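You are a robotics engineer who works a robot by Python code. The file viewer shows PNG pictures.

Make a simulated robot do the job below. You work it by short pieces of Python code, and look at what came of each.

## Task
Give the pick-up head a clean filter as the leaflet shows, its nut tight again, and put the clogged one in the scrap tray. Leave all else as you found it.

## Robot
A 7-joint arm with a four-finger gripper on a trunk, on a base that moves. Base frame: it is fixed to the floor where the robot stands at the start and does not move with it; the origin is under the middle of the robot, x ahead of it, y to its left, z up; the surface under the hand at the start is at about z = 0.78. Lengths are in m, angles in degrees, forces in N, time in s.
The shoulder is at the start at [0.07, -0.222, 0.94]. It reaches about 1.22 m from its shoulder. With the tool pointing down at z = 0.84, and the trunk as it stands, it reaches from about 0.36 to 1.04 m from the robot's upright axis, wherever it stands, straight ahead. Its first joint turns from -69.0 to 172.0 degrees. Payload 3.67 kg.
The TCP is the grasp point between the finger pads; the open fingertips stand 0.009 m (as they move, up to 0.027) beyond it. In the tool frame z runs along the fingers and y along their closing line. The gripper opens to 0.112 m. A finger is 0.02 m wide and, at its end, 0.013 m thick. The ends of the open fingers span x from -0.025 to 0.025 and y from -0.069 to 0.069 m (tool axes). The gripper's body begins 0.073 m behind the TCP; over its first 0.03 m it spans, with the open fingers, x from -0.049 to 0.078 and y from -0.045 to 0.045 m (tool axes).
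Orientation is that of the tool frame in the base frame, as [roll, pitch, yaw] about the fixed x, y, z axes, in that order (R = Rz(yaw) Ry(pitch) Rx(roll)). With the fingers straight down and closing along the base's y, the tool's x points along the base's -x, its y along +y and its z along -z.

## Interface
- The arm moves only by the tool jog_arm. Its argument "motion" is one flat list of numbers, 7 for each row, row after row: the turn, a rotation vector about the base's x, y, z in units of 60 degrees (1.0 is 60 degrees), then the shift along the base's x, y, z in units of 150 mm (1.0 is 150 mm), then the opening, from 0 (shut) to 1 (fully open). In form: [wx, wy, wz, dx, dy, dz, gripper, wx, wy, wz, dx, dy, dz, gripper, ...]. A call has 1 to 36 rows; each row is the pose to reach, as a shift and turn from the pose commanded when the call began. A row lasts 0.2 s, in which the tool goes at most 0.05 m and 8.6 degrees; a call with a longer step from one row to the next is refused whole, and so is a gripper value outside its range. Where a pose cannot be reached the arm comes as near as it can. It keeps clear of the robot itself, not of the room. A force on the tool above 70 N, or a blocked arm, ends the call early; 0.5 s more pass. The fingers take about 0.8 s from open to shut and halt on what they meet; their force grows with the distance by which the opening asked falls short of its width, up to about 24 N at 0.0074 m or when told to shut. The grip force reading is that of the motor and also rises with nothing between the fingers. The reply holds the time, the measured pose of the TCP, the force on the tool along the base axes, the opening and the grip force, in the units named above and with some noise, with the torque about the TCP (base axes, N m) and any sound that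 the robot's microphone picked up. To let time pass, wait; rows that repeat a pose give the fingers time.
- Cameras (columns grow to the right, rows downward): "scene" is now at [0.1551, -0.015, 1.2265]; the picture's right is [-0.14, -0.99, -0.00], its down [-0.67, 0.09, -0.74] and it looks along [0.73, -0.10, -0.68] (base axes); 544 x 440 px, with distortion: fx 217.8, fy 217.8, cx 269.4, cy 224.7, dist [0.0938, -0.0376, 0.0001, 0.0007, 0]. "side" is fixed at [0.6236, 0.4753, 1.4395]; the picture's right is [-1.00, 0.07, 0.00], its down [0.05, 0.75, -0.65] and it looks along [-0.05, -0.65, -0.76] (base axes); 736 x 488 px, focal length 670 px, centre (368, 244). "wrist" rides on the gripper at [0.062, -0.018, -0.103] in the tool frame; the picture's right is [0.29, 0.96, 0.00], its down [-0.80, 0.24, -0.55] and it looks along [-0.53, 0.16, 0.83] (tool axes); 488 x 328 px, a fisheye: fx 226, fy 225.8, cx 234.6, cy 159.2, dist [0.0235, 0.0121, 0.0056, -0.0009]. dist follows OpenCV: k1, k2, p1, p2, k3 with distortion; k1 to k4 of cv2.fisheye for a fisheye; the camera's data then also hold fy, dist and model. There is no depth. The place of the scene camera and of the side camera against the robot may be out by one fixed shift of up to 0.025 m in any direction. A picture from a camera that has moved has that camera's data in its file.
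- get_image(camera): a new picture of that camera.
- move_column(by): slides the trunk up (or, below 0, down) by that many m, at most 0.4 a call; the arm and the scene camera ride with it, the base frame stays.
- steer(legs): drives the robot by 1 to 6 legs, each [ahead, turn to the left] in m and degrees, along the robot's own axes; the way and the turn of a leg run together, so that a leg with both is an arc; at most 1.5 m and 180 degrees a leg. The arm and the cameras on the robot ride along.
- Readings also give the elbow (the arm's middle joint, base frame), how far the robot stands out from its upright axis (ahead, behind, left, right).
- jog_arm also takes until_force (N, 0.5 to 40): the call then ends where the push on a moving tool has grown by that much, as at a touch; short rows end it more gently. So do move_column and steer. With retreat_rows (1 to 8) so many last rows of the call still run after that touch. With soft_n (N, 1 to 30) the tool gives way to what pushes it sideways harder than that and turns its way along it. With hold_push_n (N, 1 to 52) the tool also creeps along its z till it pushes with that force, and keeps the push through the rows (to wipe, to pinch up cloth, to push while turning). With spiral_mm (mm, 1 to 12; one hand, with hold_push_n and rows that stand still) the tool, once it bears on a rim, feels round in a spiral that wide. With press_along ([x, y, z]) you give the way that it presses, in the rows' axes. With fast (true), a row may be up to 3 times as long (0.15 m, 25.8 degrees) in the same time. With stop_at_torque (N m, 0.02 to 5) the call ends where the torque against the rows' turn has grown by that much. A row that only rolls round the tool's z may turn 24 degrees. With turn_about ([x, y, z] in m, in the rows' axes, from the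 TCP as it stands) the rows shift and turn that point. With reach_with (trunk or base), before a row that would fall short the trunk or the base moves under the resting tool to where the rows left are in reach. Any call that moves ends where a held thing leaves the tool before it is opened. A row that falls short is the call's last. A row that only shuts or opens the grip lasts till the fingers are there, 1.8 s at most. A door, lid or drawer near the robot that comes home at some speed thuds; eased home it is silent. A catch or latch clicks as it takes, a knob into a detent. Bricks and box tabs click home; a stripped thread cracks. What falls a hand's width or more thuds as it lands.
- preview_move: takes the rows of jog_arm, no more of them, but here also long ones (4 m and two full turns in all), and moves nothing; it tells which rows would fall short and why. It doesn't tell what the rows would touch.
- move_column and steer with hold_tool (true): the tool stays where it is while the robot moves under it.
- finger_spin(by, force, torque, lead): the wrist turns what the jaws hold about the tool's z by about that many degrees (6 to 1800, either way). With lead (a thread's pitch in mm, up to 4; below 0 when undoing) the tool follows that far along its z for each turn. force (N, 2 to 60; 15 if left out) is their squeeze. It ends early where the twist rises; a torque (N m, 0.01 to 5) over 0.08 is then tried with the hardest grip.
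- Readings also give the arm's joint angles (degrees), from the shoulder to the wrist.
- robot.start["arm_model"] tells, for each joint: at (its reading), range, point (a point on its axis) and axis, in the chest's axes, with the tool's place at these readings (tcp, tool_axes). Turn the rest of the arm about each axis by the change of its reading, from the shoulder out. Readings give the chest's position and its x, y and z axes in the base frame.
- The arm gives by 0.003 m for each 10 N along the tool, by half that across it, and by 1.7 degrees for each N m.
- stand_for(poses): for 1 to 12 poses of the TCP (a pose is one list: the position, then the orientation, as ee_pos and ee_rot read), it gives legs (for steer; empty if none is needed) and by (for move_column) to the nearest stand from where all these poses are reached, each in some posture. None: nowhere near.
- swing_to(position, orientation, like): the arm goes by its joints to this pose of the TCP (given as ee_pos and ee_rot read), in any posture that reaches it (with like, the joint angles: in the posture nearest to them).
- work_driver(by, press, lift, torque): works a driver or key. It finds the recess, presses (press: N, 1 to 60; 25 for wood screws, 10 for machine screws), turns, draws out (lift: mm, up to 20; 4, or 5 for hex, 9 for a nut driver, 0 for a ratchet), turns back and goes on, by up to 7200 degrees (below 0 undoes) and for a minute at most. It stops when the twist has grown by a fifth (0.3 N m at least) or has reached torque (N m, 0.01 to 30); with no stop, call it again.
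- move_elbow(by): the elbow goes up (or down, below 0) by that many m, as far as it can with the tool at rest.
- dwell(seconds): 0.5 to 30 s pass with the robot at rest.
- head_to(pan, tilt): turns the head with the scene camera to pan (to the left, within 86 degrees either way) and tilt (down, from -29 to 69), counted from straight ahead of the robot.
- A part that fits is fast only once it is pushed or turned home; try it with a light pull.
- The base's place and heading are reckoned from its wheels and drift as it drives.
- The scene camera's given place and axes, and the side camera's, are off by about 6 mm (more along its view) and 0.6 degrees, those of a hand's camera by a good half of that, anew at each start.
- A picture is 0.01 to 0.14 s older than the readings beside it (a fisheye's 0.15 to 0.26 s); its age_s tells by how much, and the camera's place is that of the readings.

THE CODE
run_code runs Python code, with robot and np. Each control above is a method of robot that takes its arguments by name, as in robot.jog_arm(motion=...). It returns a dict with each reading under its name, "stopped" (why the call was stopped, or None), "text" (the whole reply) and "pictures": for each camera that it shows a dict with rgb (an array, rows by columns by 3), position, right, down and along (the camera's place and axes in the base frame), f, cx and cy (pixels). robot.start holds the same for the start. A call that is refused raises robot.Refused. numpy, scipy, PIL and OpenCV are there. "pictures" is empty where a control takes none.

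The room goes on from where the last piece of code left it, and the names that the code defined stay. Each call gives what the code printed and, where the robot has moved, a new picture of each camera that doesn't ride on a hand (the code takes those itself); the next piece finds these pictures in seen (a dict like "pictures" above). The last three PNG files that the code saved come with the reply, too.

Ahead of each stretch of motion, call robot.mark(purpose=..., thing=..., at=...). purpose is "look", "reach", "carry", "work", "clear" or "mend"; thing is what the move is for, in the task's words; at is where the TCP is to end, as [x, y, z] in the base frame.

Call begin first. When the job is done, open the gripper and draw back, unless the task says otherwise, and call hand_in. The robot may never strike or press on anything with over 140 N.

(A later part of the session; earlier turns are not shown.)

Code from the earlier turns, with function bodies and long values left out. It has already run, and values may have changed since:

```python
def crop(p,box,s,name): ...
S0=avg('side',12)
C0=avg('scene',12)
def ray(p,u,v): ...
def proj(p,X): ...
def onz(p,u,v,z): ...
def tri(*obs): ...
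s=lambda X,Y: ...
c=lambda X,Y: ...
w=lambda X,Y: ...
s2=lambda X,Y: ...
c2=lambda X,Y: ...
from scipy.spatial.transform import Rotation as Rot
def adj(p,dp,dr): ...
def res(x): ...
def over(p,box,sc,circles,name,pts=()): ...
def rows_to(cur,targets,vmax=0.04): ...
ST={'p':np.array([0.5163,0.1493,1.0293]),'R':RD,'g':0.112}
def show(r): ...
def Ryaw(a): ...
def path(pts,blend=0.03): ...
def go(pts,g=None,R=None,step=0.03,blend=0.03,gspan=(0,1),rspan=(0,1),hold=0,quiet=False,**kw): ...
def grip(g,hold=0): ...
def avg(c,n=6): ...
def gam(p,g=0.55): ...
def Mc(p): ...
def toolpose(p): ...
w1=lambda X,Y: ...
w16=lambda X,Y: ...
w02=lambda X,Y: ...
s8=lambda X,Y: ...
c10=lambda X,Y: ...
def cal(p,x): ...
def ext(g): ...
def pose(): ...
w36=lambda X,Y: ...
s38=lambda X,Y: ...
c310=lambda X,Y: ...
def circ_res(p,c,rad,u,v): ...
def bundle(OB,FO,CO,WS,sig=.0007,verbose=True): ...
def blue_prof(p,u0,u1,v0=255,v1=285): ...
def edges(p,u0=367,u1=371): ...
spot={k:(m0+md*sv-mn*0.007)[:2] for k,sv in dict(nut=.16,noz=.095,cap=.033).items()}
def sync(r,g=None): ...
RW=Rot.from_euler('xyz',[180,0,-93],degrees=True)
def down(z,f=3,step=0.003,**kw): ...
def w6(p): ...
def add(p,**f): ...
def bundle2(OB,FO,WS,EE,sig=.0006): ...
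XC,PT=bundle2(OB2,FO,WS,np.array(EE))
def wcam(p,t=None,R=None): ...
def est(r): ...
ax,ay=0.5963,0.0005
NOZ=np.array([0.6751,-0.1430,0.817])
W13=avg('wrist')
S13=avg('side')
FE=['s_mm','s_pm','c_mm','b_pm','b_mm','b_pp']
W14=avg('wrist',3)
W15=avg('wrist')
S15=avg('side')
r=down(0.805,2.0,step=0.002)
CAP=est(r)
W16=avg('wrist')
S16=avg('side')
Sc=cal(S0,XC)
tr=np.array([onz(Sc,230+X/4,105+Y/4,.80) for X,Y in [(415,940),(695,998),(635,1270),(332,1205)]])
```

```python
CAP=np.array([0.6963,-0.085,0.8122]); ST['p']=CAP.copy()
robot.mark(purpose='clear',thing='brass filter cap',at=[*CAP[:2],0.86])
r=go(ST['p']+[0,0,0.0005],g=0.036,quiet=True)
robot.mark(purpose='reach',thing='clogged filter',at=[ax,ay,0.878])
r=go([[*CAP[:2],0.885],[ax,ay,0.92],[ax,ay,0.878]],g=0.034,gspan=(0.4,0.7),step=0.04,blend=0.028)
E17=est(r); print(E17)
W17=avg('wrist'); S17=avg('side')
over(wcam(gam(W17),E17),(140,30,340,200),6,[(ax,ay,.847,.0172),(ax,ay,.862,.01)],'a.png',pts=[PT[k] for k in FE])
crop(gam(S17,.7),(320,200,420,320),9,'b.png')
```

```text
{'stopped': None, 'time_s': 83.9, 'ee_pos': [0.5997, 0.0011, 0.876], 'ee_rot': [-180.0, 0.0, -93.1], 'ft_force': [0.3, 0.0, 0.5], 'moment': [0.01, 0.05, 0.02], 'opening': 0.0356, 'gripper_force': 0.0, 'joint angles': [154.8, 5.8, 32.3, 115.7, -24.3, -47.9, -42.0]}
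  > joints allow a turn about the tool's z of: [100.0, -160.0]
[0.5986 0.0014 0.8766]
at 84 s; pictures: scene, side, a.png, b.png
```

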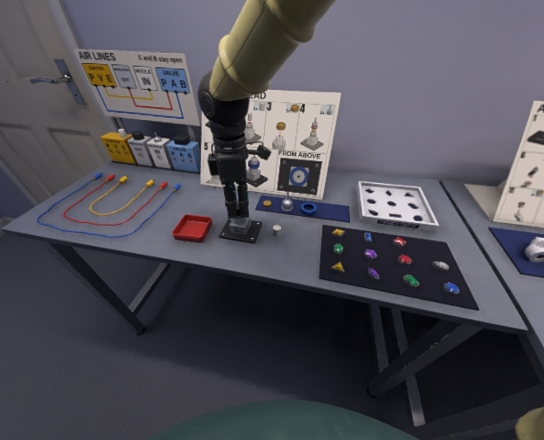

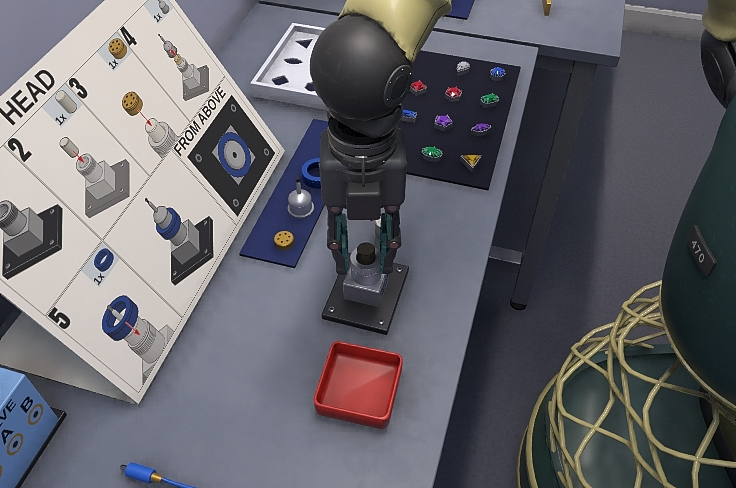

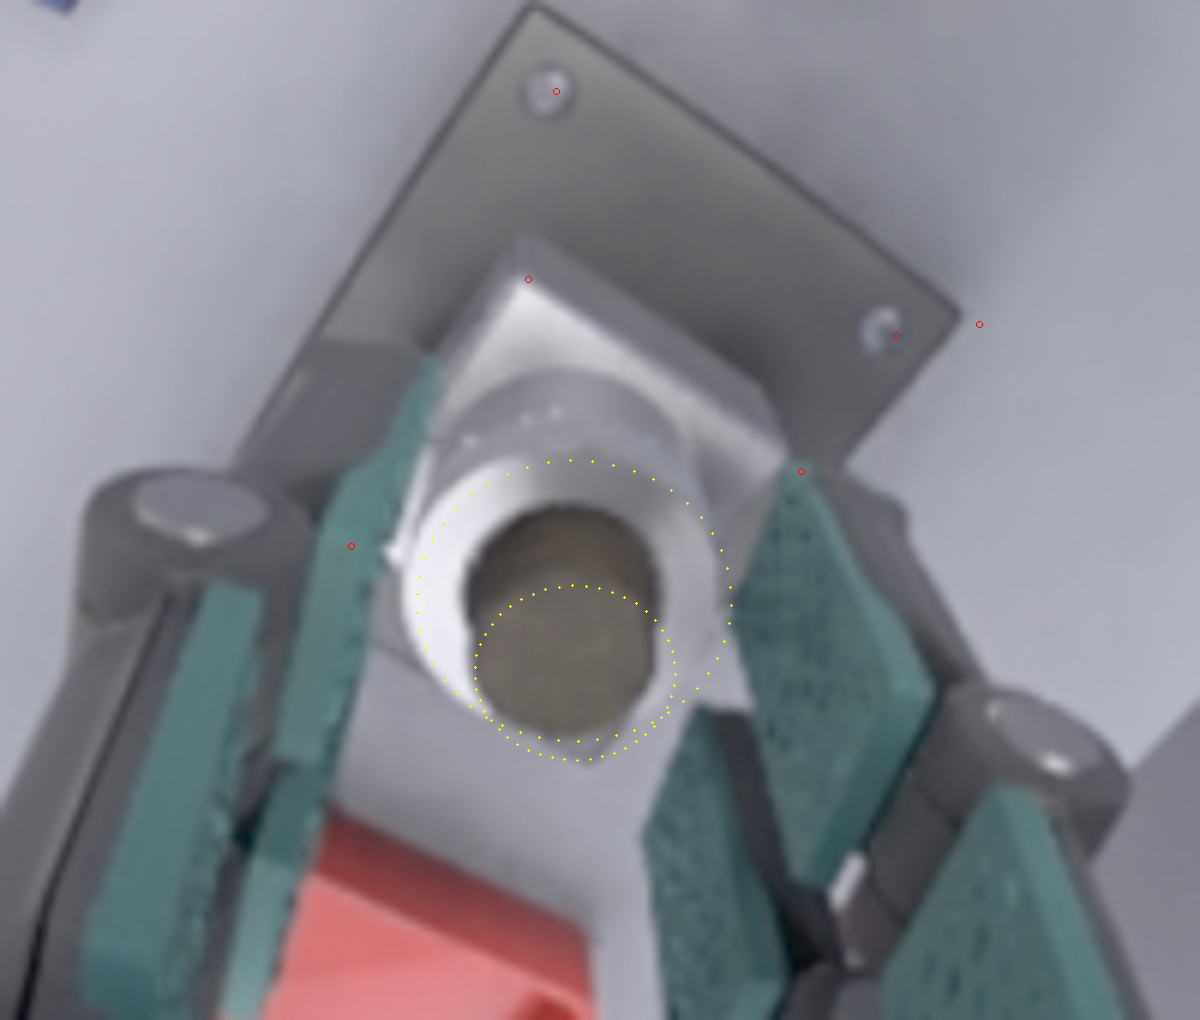

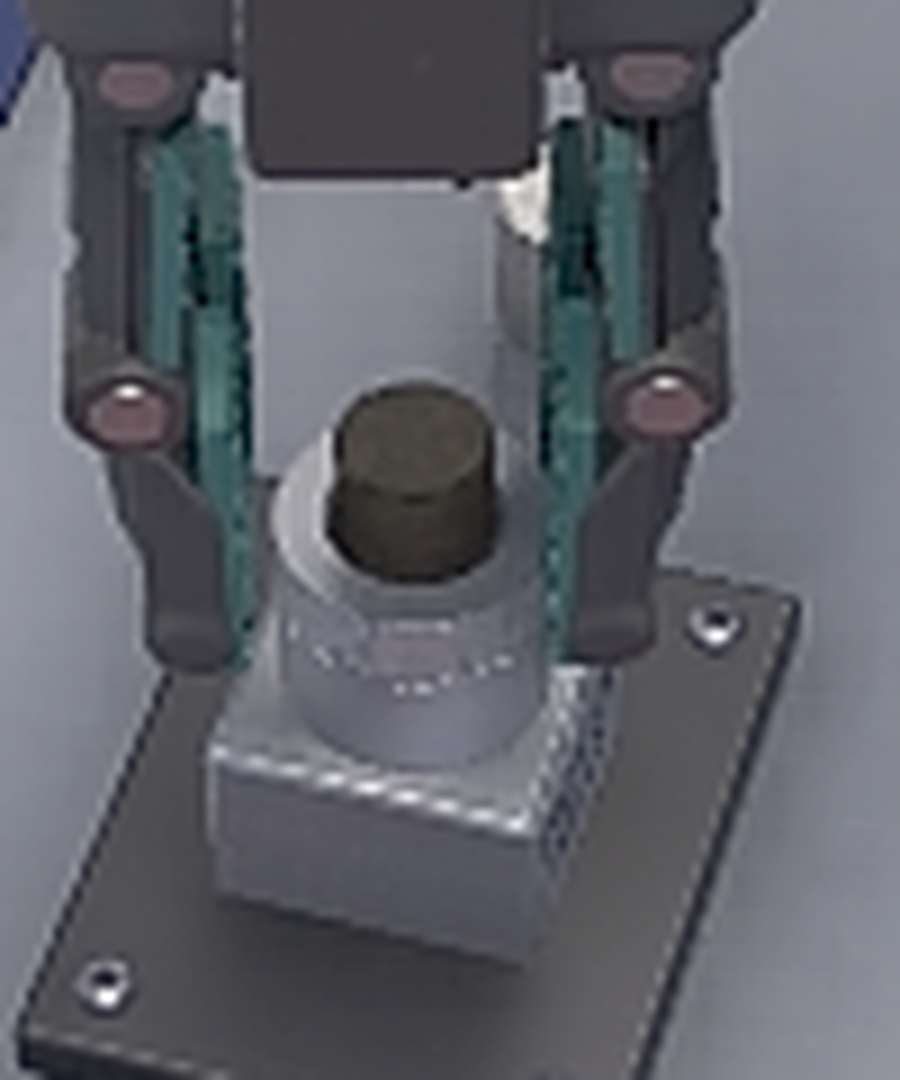

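```python
ST['p']=np.array([0.598,0.0012,0.8772])
r=go([0.5965,0.0007,0.878],g=0.025,quiet=True)
r=grip(0.012,hold=2); E18=est(r); print(E18)
W18=avg('wrist'); S18=avg('side')
TR=np.array([0.612,0.128])
robot.mark(purpose='carry',thing='clogged filter',at=[*TR,0.826])
r=go([0.5965,0.0007,0.908],step=0.012); E19=est(r); print(E19)
W19=avg('wrist'); S19=avg('side')
over(wcam(gam(W18),E18),(140,30,340,200),5,[(ax,ay,.847,.0172)],'a.png',pts=[PT[k] for k in FE])
crop(gam(S18,.7),(320,200,420,320),9,'b.png')
crop(gam(S19,.7),(320,200,420,320),9,'c.png')
```

```text
{'stopped': None, 'time_s': 85.8, 'ee_pos': [0.5966, -0.0, 0.8789], 'ee_rot': [-180.0, 0.1, -93.1], 'ft_force': [0.0, -0.2, 0.6], 'moment': [0.05, 0.0, 0.01], 'opening': 0.0171, 'gripper_force': 13.8, 'joint angles': [155.0, 6.0, 32.3, 116.0, -24.3, -47.8, -42.0]}
  > mean force: [0.17, 0.05, 0.05]
  > joints allow a turn about the tool's z of: [100.0, -160.0]
[ 0.5961 -0.0002  0.8783]
{'stopped': None, 'time_s': 87.1, 'ee_pos': [0.5935, 0.0012, 0.9074], 'ee_rot': [-180.0, 0.0, -93.1], 'ft_force': [0.0, 0.5, -0.4], 'moment': [0.0, 0.03, 0.01], 'opening': 0.0171, 'gripper_force': 14.0, 'joint angles': [156.8, 6.9, 33.2, 114.9, -23.4, -51.0, -42.5]}
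  > joints allow a turn about the tool's z of: [90.0, -160.0]
[0.5939 0.0005 0.9071]
at 87 s; pictures: scene, side, a.png, b.png, c.png
```

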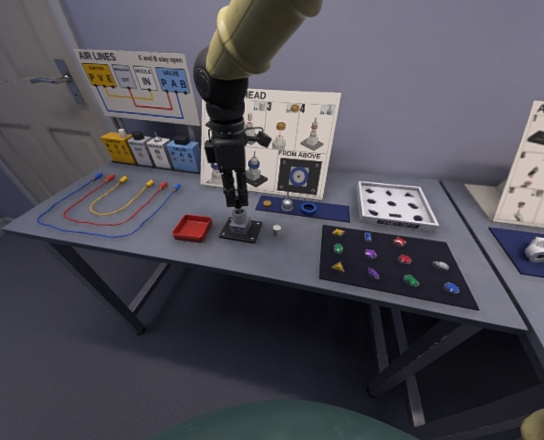

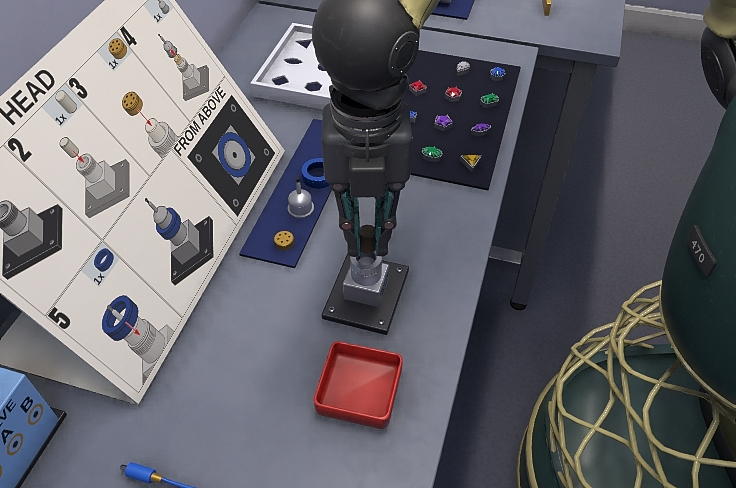

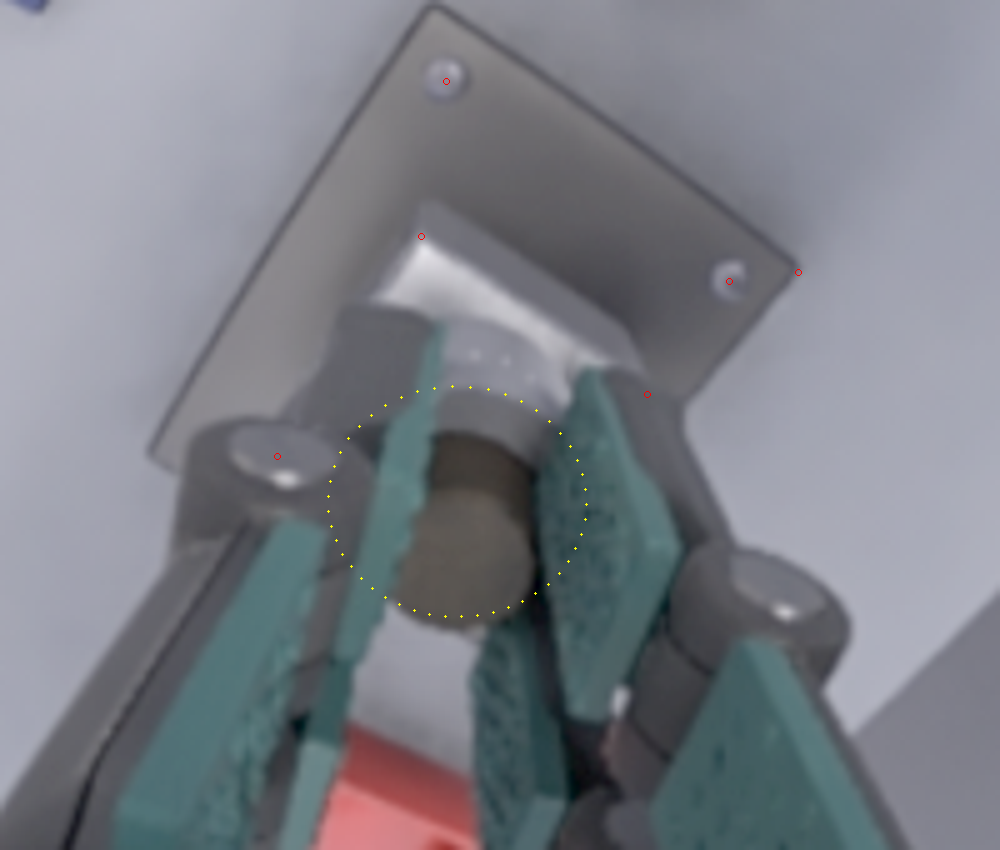

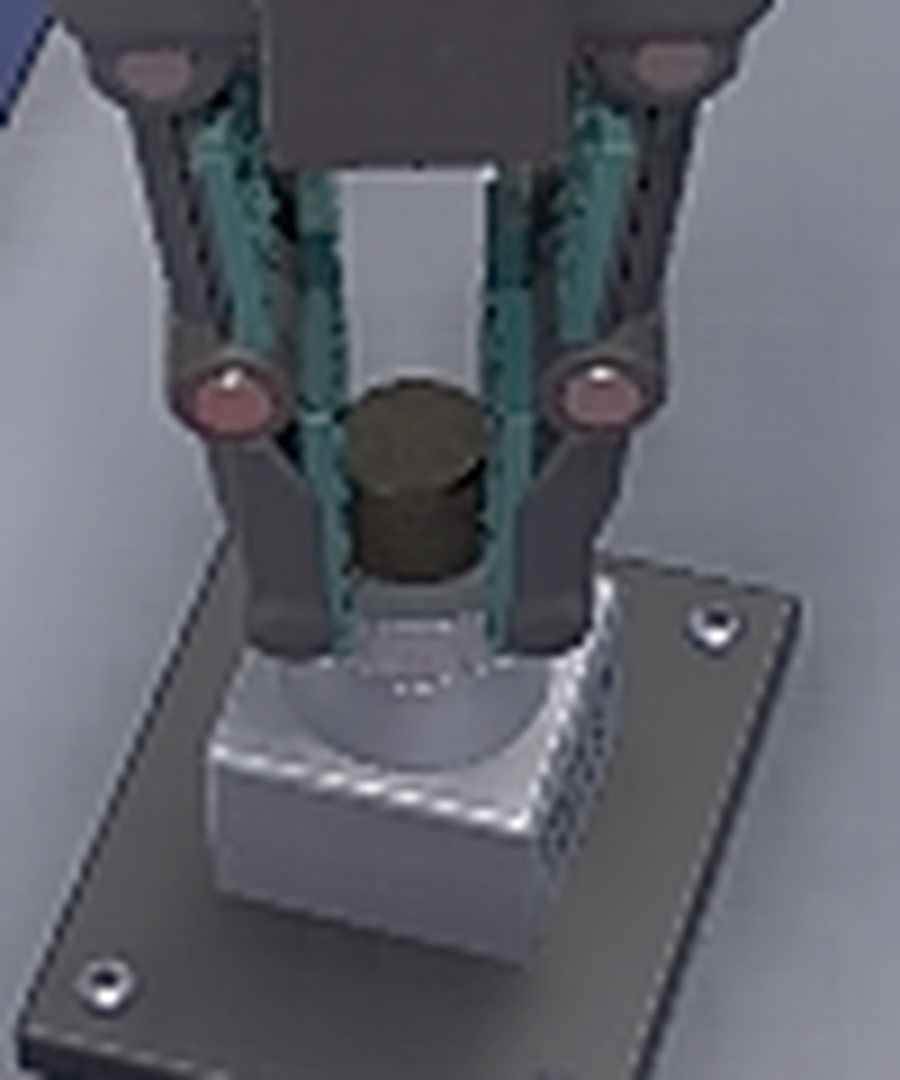

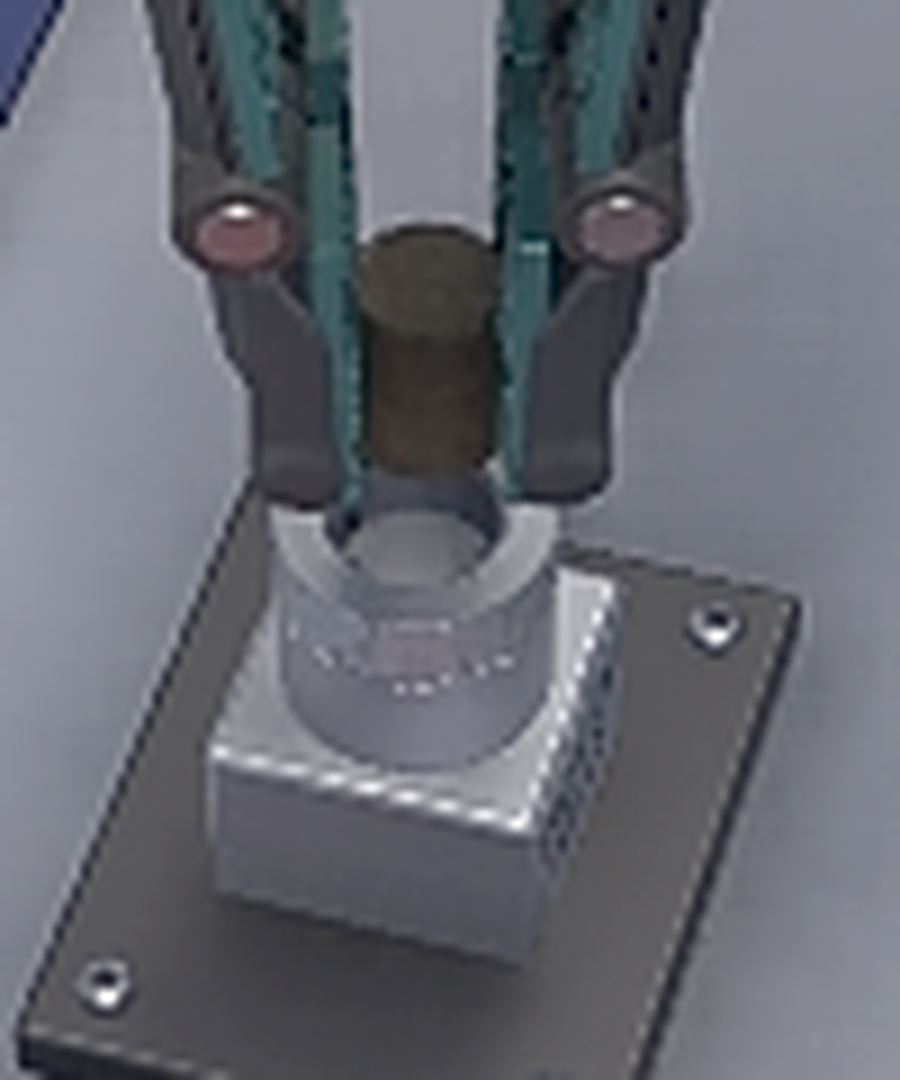

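```python
ST['p']=np.array([0.5952,0.0005,0.9075])
RT=Rot.from_euler('xyz',[180,0,-106],degrees=True)
r=go([[*TR,0.905],[*TR,0.836]],R=RT,step=0.04,blend=0.04,quiet=True); ST['p'][2]=r['ee_pos'][2]
r=down(0.815,2.0,step=0.002); E20=est(r); print(E20)
W20=avg('wrist'); S20=avg('side')
crop(gam(W20),(100,0,400,240),3,'a.png')
crop(gam(S20,.7),(300,300,420,440),7,'b.png')
```

```text
{'stopped': "stopped in row 9: the force on the tool changed by as much as was asked; the commanded pose now lies on the row's line, as far along as the tool got", 'time_s': 91.1, 'ee_pos': [0.6114, 0.128, 0.8238], 'ee_rot': [-179.7, 0.1, -105.9], 'ft_force': [-0.1, 0.4, 0.8], 'moment': [-0.01, 0.0, -0.02], 'opening': 0.0171, 'gripper_force': 14.2, 'joint angles': [149.7, -8.4, 35.3, 107.4, -15.9, -43.8, -27.8]}
  > joints allow a turn about the tool's z of: [30.0, -180.0]
  > stopped in row 9: the force on the tool changed by as much as was asked; the commanded pose now lies on the row's line, as far along as the tool got
[0.6117 0.1278 0.8241]
at 91 s; pictures: scene, side, a.png, b.png
```

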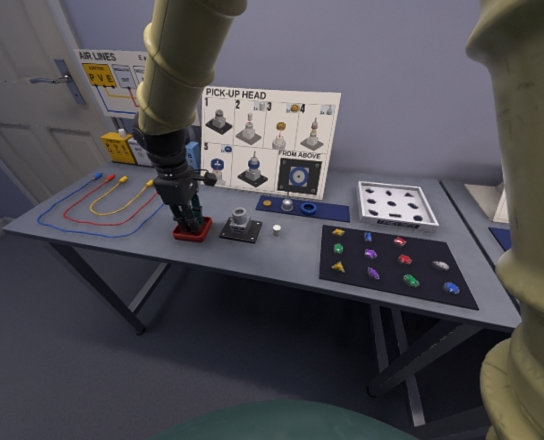

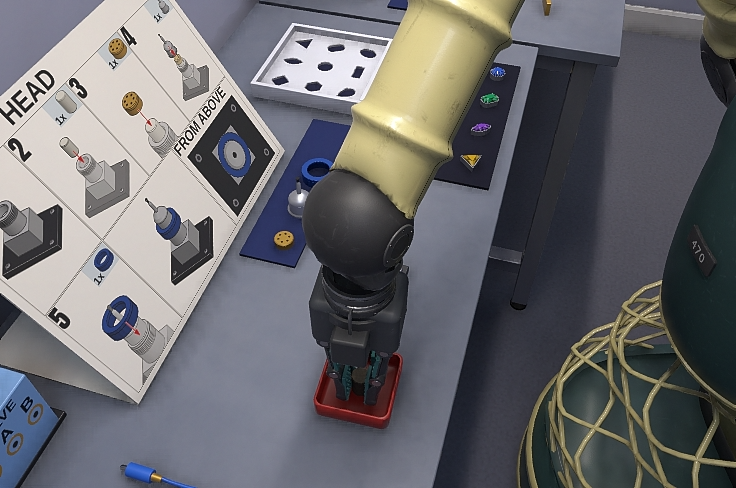

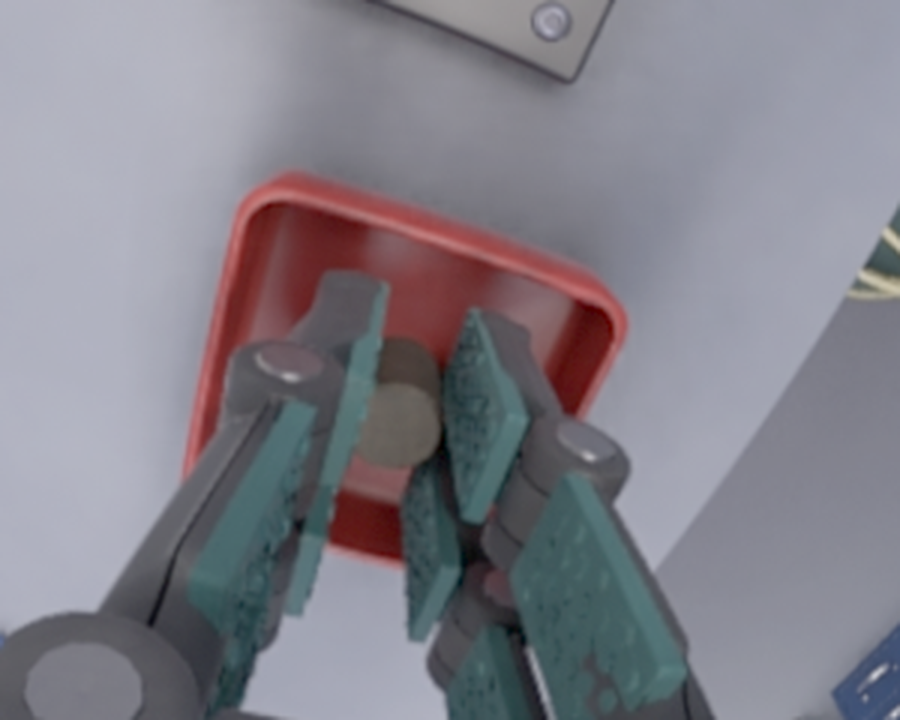

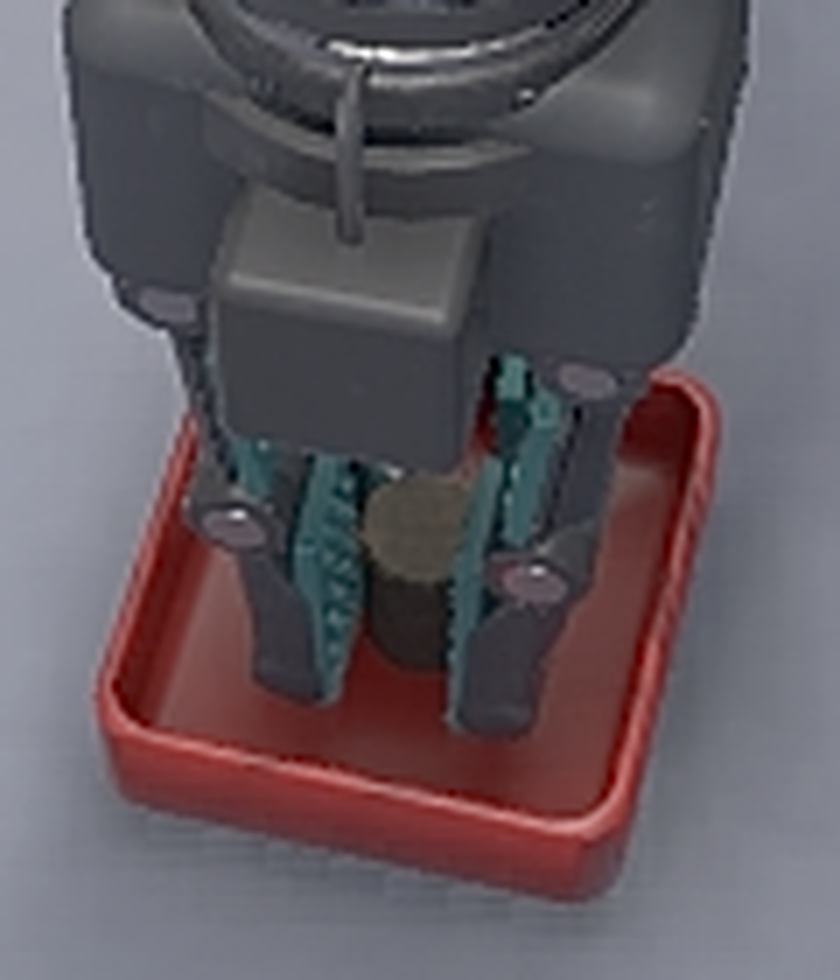

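```python
ST['p']=np.array([0.6118,0.1279,0.824]); FL=np.array([0.5681,-0.0925,0.822])
robot.mark(purpose='clear',thing='clogged filter',at=[*TR,0.88])
r=go(ST['p']+[0,0,0.0003],g=0.029,quiet=True)
robot.mark(purpose='reach',thing='clean filter',at=list(FL))
r=go([[0.6118,0.1279,0.905],[*FL[:2],0.905],FL],g=0.035,R=RW,gspan=(0.3,0.7),rspan=(0.2,0.8),step=0.04,blend=0.035)
E21=est(r); print(E21)
W21=avg('wrist'); S21=avg('side')
over(wcam(gam(W21,.8),E21),(140,30,340,200),6,[(*FL[:2],.806,.01),(*FL[:2],.780,.01)],'a.png',pts=[PT[k] for k in FE])
crop(gam(S21,.8),(335,170,435,290),9,'b.png')
```

```text
{'stopped': None, 'time_s': 94.7, 'ee_pos': [0.5672, -0.0901, 0.822], 'ee_rot': [179.9, -0.1, -93.0], 'ft_force': [-0.2, -0.5, -0.1], 'moment': [0.02, -0.01, -0.02], 'opening': 0.0351, 'gripper_force': 0.1, 'joint angles': [155.4, 10.5, 24.2, 125.3, -30.4, -39.7, -43.8]}
  > joints allow a turn about the tool's z of: [120.0, -160.0]
[ 0.5676 -0.0914  0.8212]
at 95 s; pictures: scene, side, a.png, b.png
```

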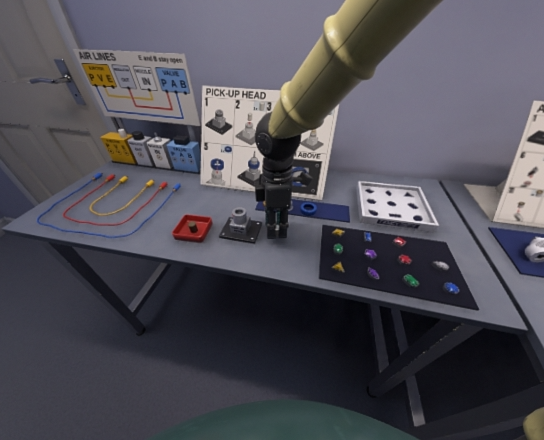

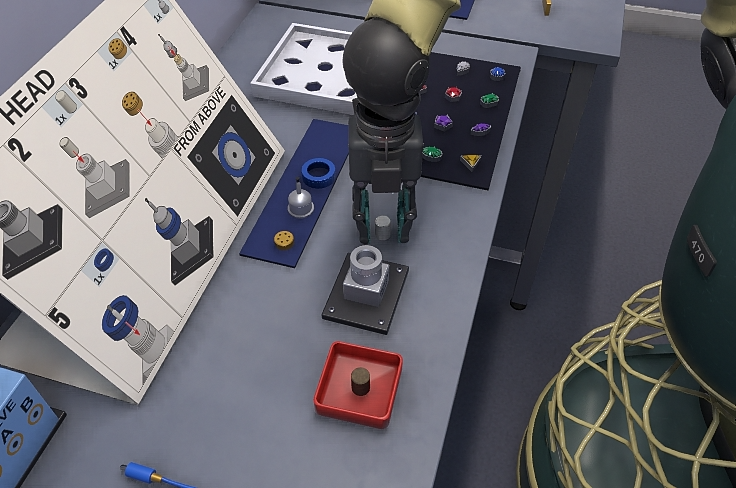

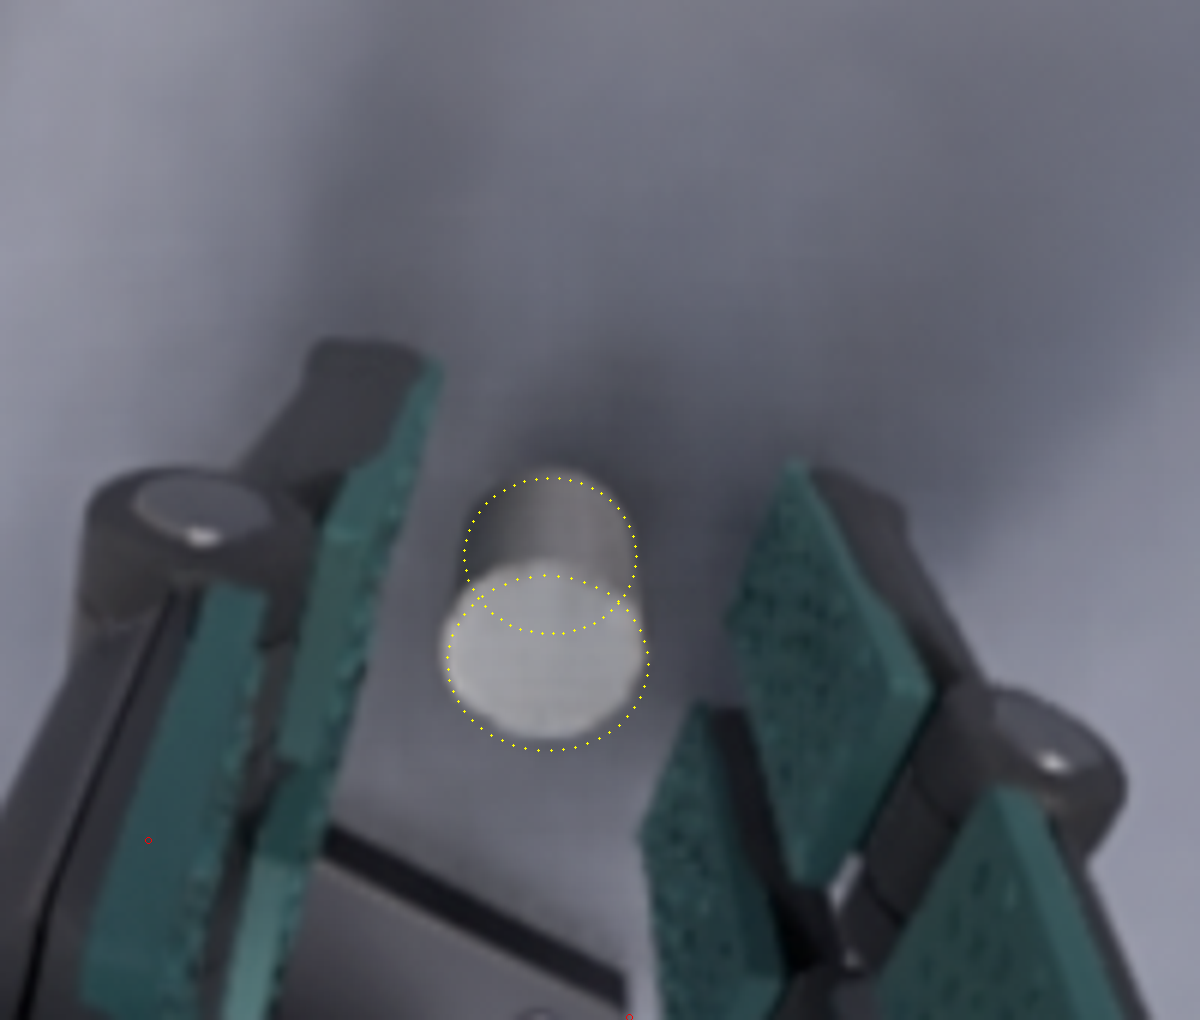

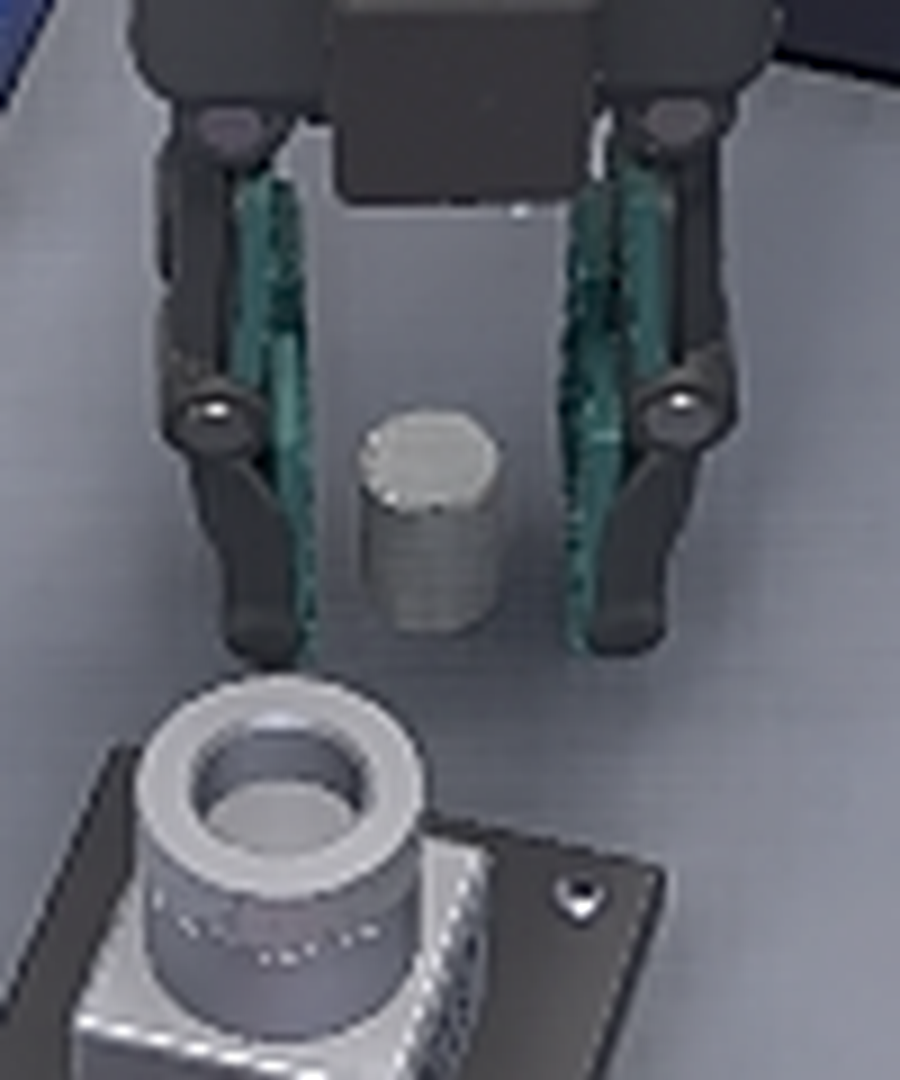

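```python
Xf=onz(wcam(W21,E21),140+543/6-.5,30+649/6-.5,.806); print(Xf-E21)
ST['p']=E21.copy()
r=go([*Xf[:2],0.8215],g=0.026,quiet=True)
r=grip(0.012,hold=1); E22=est(r); print(E22)
assert 0.0155<r['opening']<0.0185
ST['p']=(ST['p']+E22)/2
robot.mark(purpose='carry',thing='clean filter',at=[ax,ay,0.878])
r=go([[*ST['p'][:2],0.912],[ax,ay,0.912],[ax,ay,0.8935]],step=0.035,blend=0.025)
E23=est(r); print(E23)
W23=avg('wrist'); S23=avg('side'); C23=avg('scene')
over(wcam(gam(W23),E23),(140,30,340,200),6,[(ax,ay,.847,.0175),(ax,ay,.847,.011),(*E23[:2],E23[2]-.0155,.01)],'a.png',pts=[PT[k] for k in FE])
crop(gam(S23,.7),(320,200,420,320),9,'b.png')
```

```text
[ 0.0014 -0.0029 -0.0152]
{'stopped': None, 'time_s': 96.3, 'ee_pos': [0.5674, -0.0945, 0.8202], 'ee_rot': [179.9, -0.1, -93.0], 'ft_force': [-0.1, 0.1, 0.1], 'moment': [-0.02, 0.05, 0.02], 'opening': 0.0187, 'gripper_force': 19.0, 'joint angles': [155.4, 10.8, 23.9, 125.2, -30.6, -39.9, -44.2]}
  > mean force: [0.21, -0.02, 0.14]
  > joints allow a turn about the tool's z of: [120.0, -160.0]
[ 0.5685 -0.0949  0.8212]
Traceback (most recent call last):
  File "code30", line 6, in <module>
    assert 0.0155<r['opening']<0.0185
           ^^^^^^^^^^^^^^^^^^^^^^^^^^
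AssertionError
at 96 s; pictures: scene, side
```

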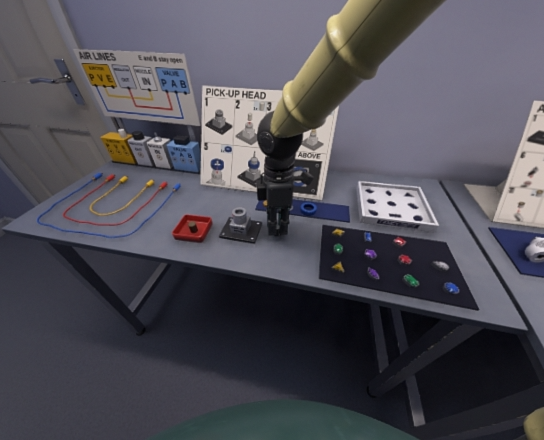

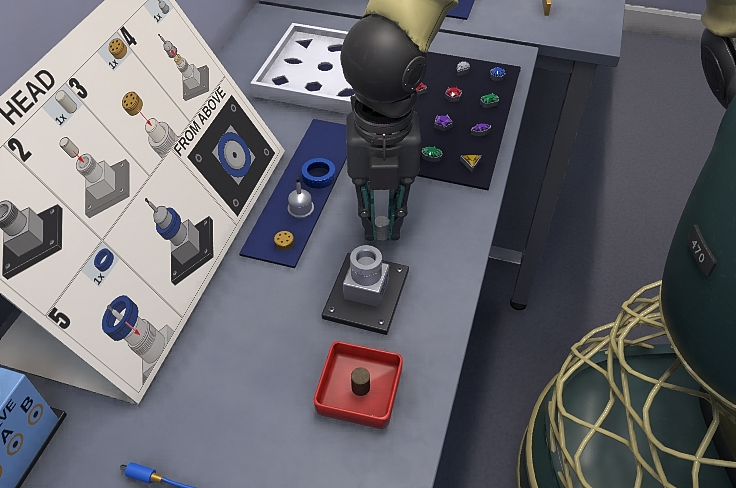

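```python
W22=avg('wrist'); S22=avg('side')
over(wcam(gam(W22),E22),(180,90,280,180),9,[(*E22[:2],E22[2]-.0155,.01),(*E22[:2],E22[2]-.0415,.01)],'a.png')
over(wcam(gam(W20),E20),(180,90,280,180),9,[(*E20[:2],E20[2]-.0155,.01),(*E20[:2],E20[2]-.0415,.01)],'b.png')
crop(gam(S22,.7),(335,170,435,290),9,'c.png')
```

```text
at 96 s; pictures: a.png, b.png, c.png
```

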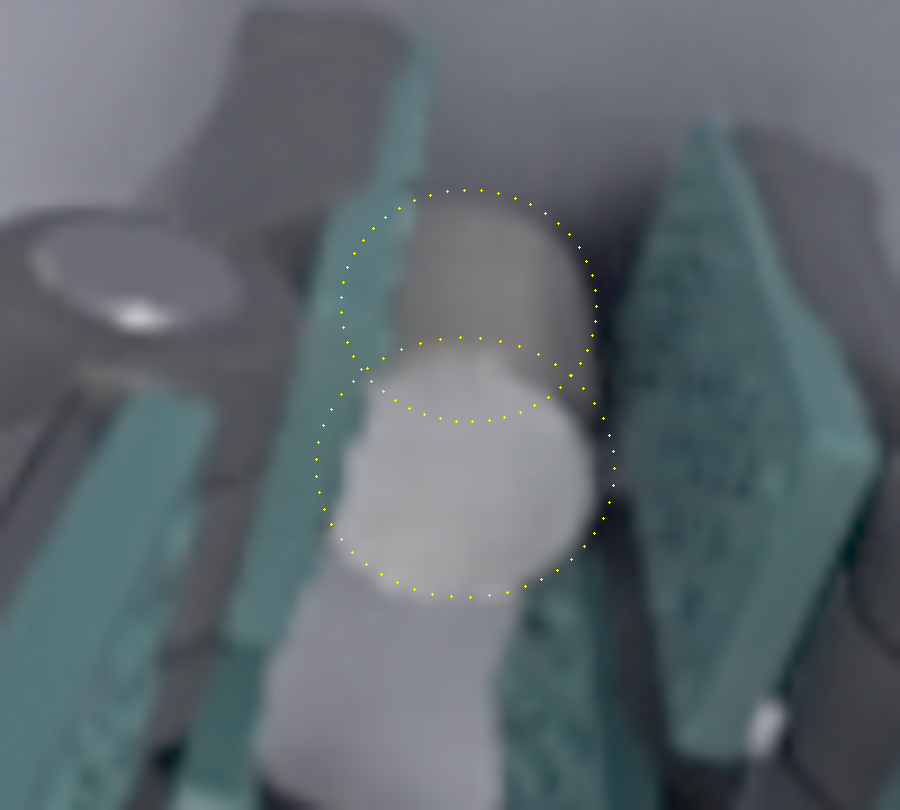

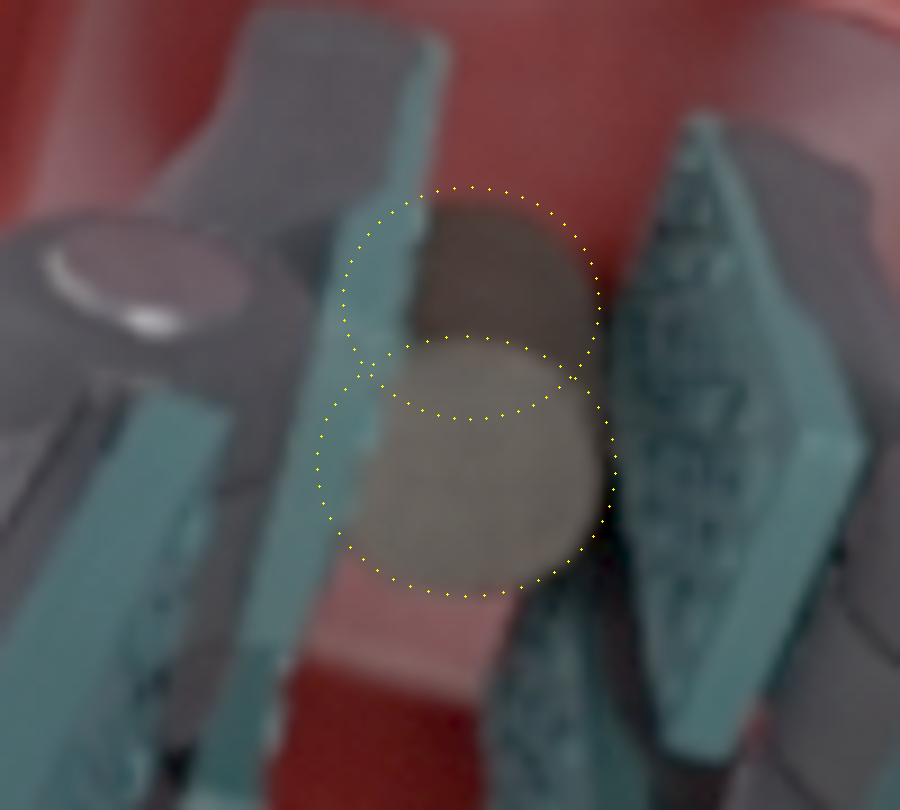

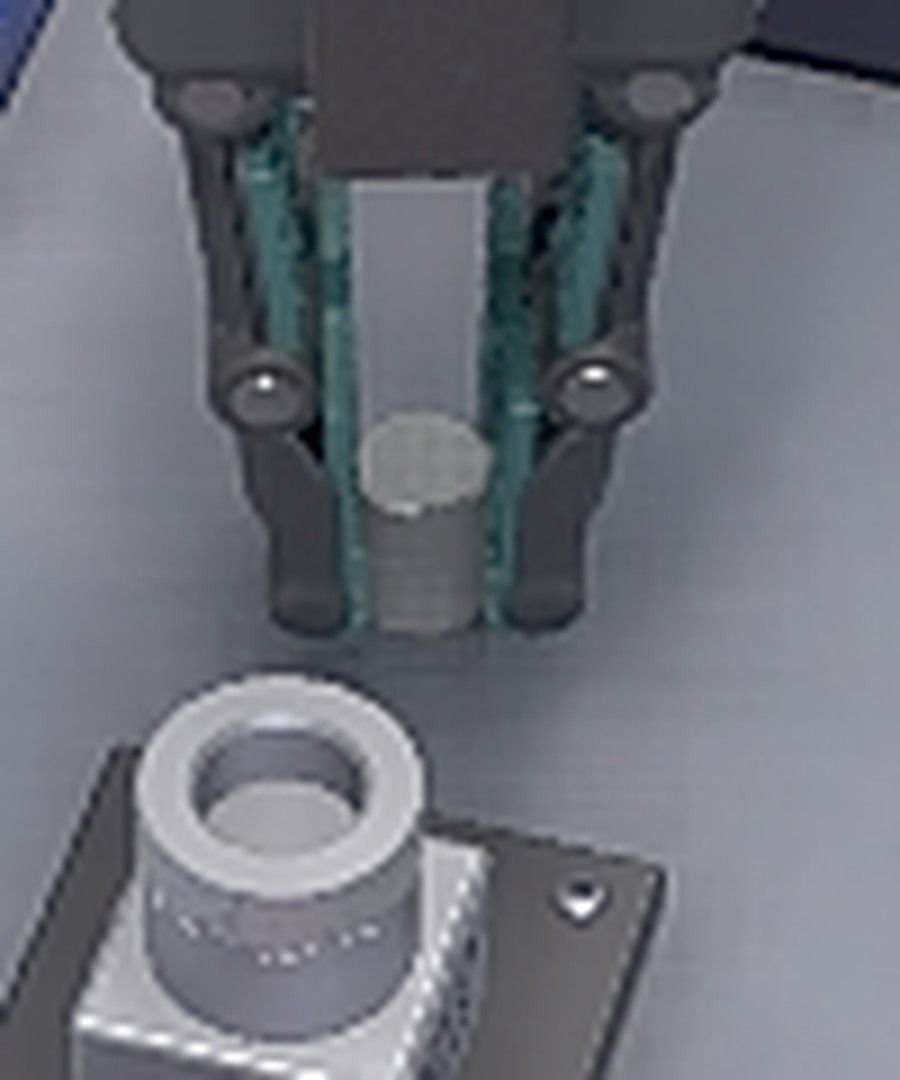

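```python
ST['p']=(ST['p']+E22)/2
robot.mark(purpose='carry',thing='clean filter',at=[ax,ay-.001,0.878])
r=go([[*ST['p'][:2],0.912],[ax-.0003,ay-.001,0.912],[ax-.0003,ay-.001,0.8925]],step=0.035,blend=0.025)
E23=est(r); print(E23)
W23=avg('wrist'); S23=avg('side'); C23=avg('scene')
over(wcam(gam(W23),E23),(140,30,340,200),6,[(ax,ay,.847,.0175),(ax,ay,.847,.011),(*E23[:2],E23[2]-.0155,.01)],'a.png',pts=[PT[k] for k in FE])
crop(gam(S23,.7),(320,200,420,320),9,'b.png')
```

```text
{'stopped': None, 'time_s': 98.4, 'ee_pos': [0.5964, -0.0002, 0.8958], 'ee_rot': [179.9, -0.1, -93.0], 'ft_force': [-0.5, -0.1, 0.8], 'moment': [-0.01, 0.02, 0.01], 'opening': 0.0187, 'gripper_force': 18.8, 'joint angles': [156.2, 6.2, 32.5, 115.3, -23.3, -49.7, -42.8]}
  > joints allow a turn about the tool's z of: [90.0, -160.0]
[ 0.5962 -0.0005  0.8953]
at 98 s; pictures: scene, side, a.png, b.png
```

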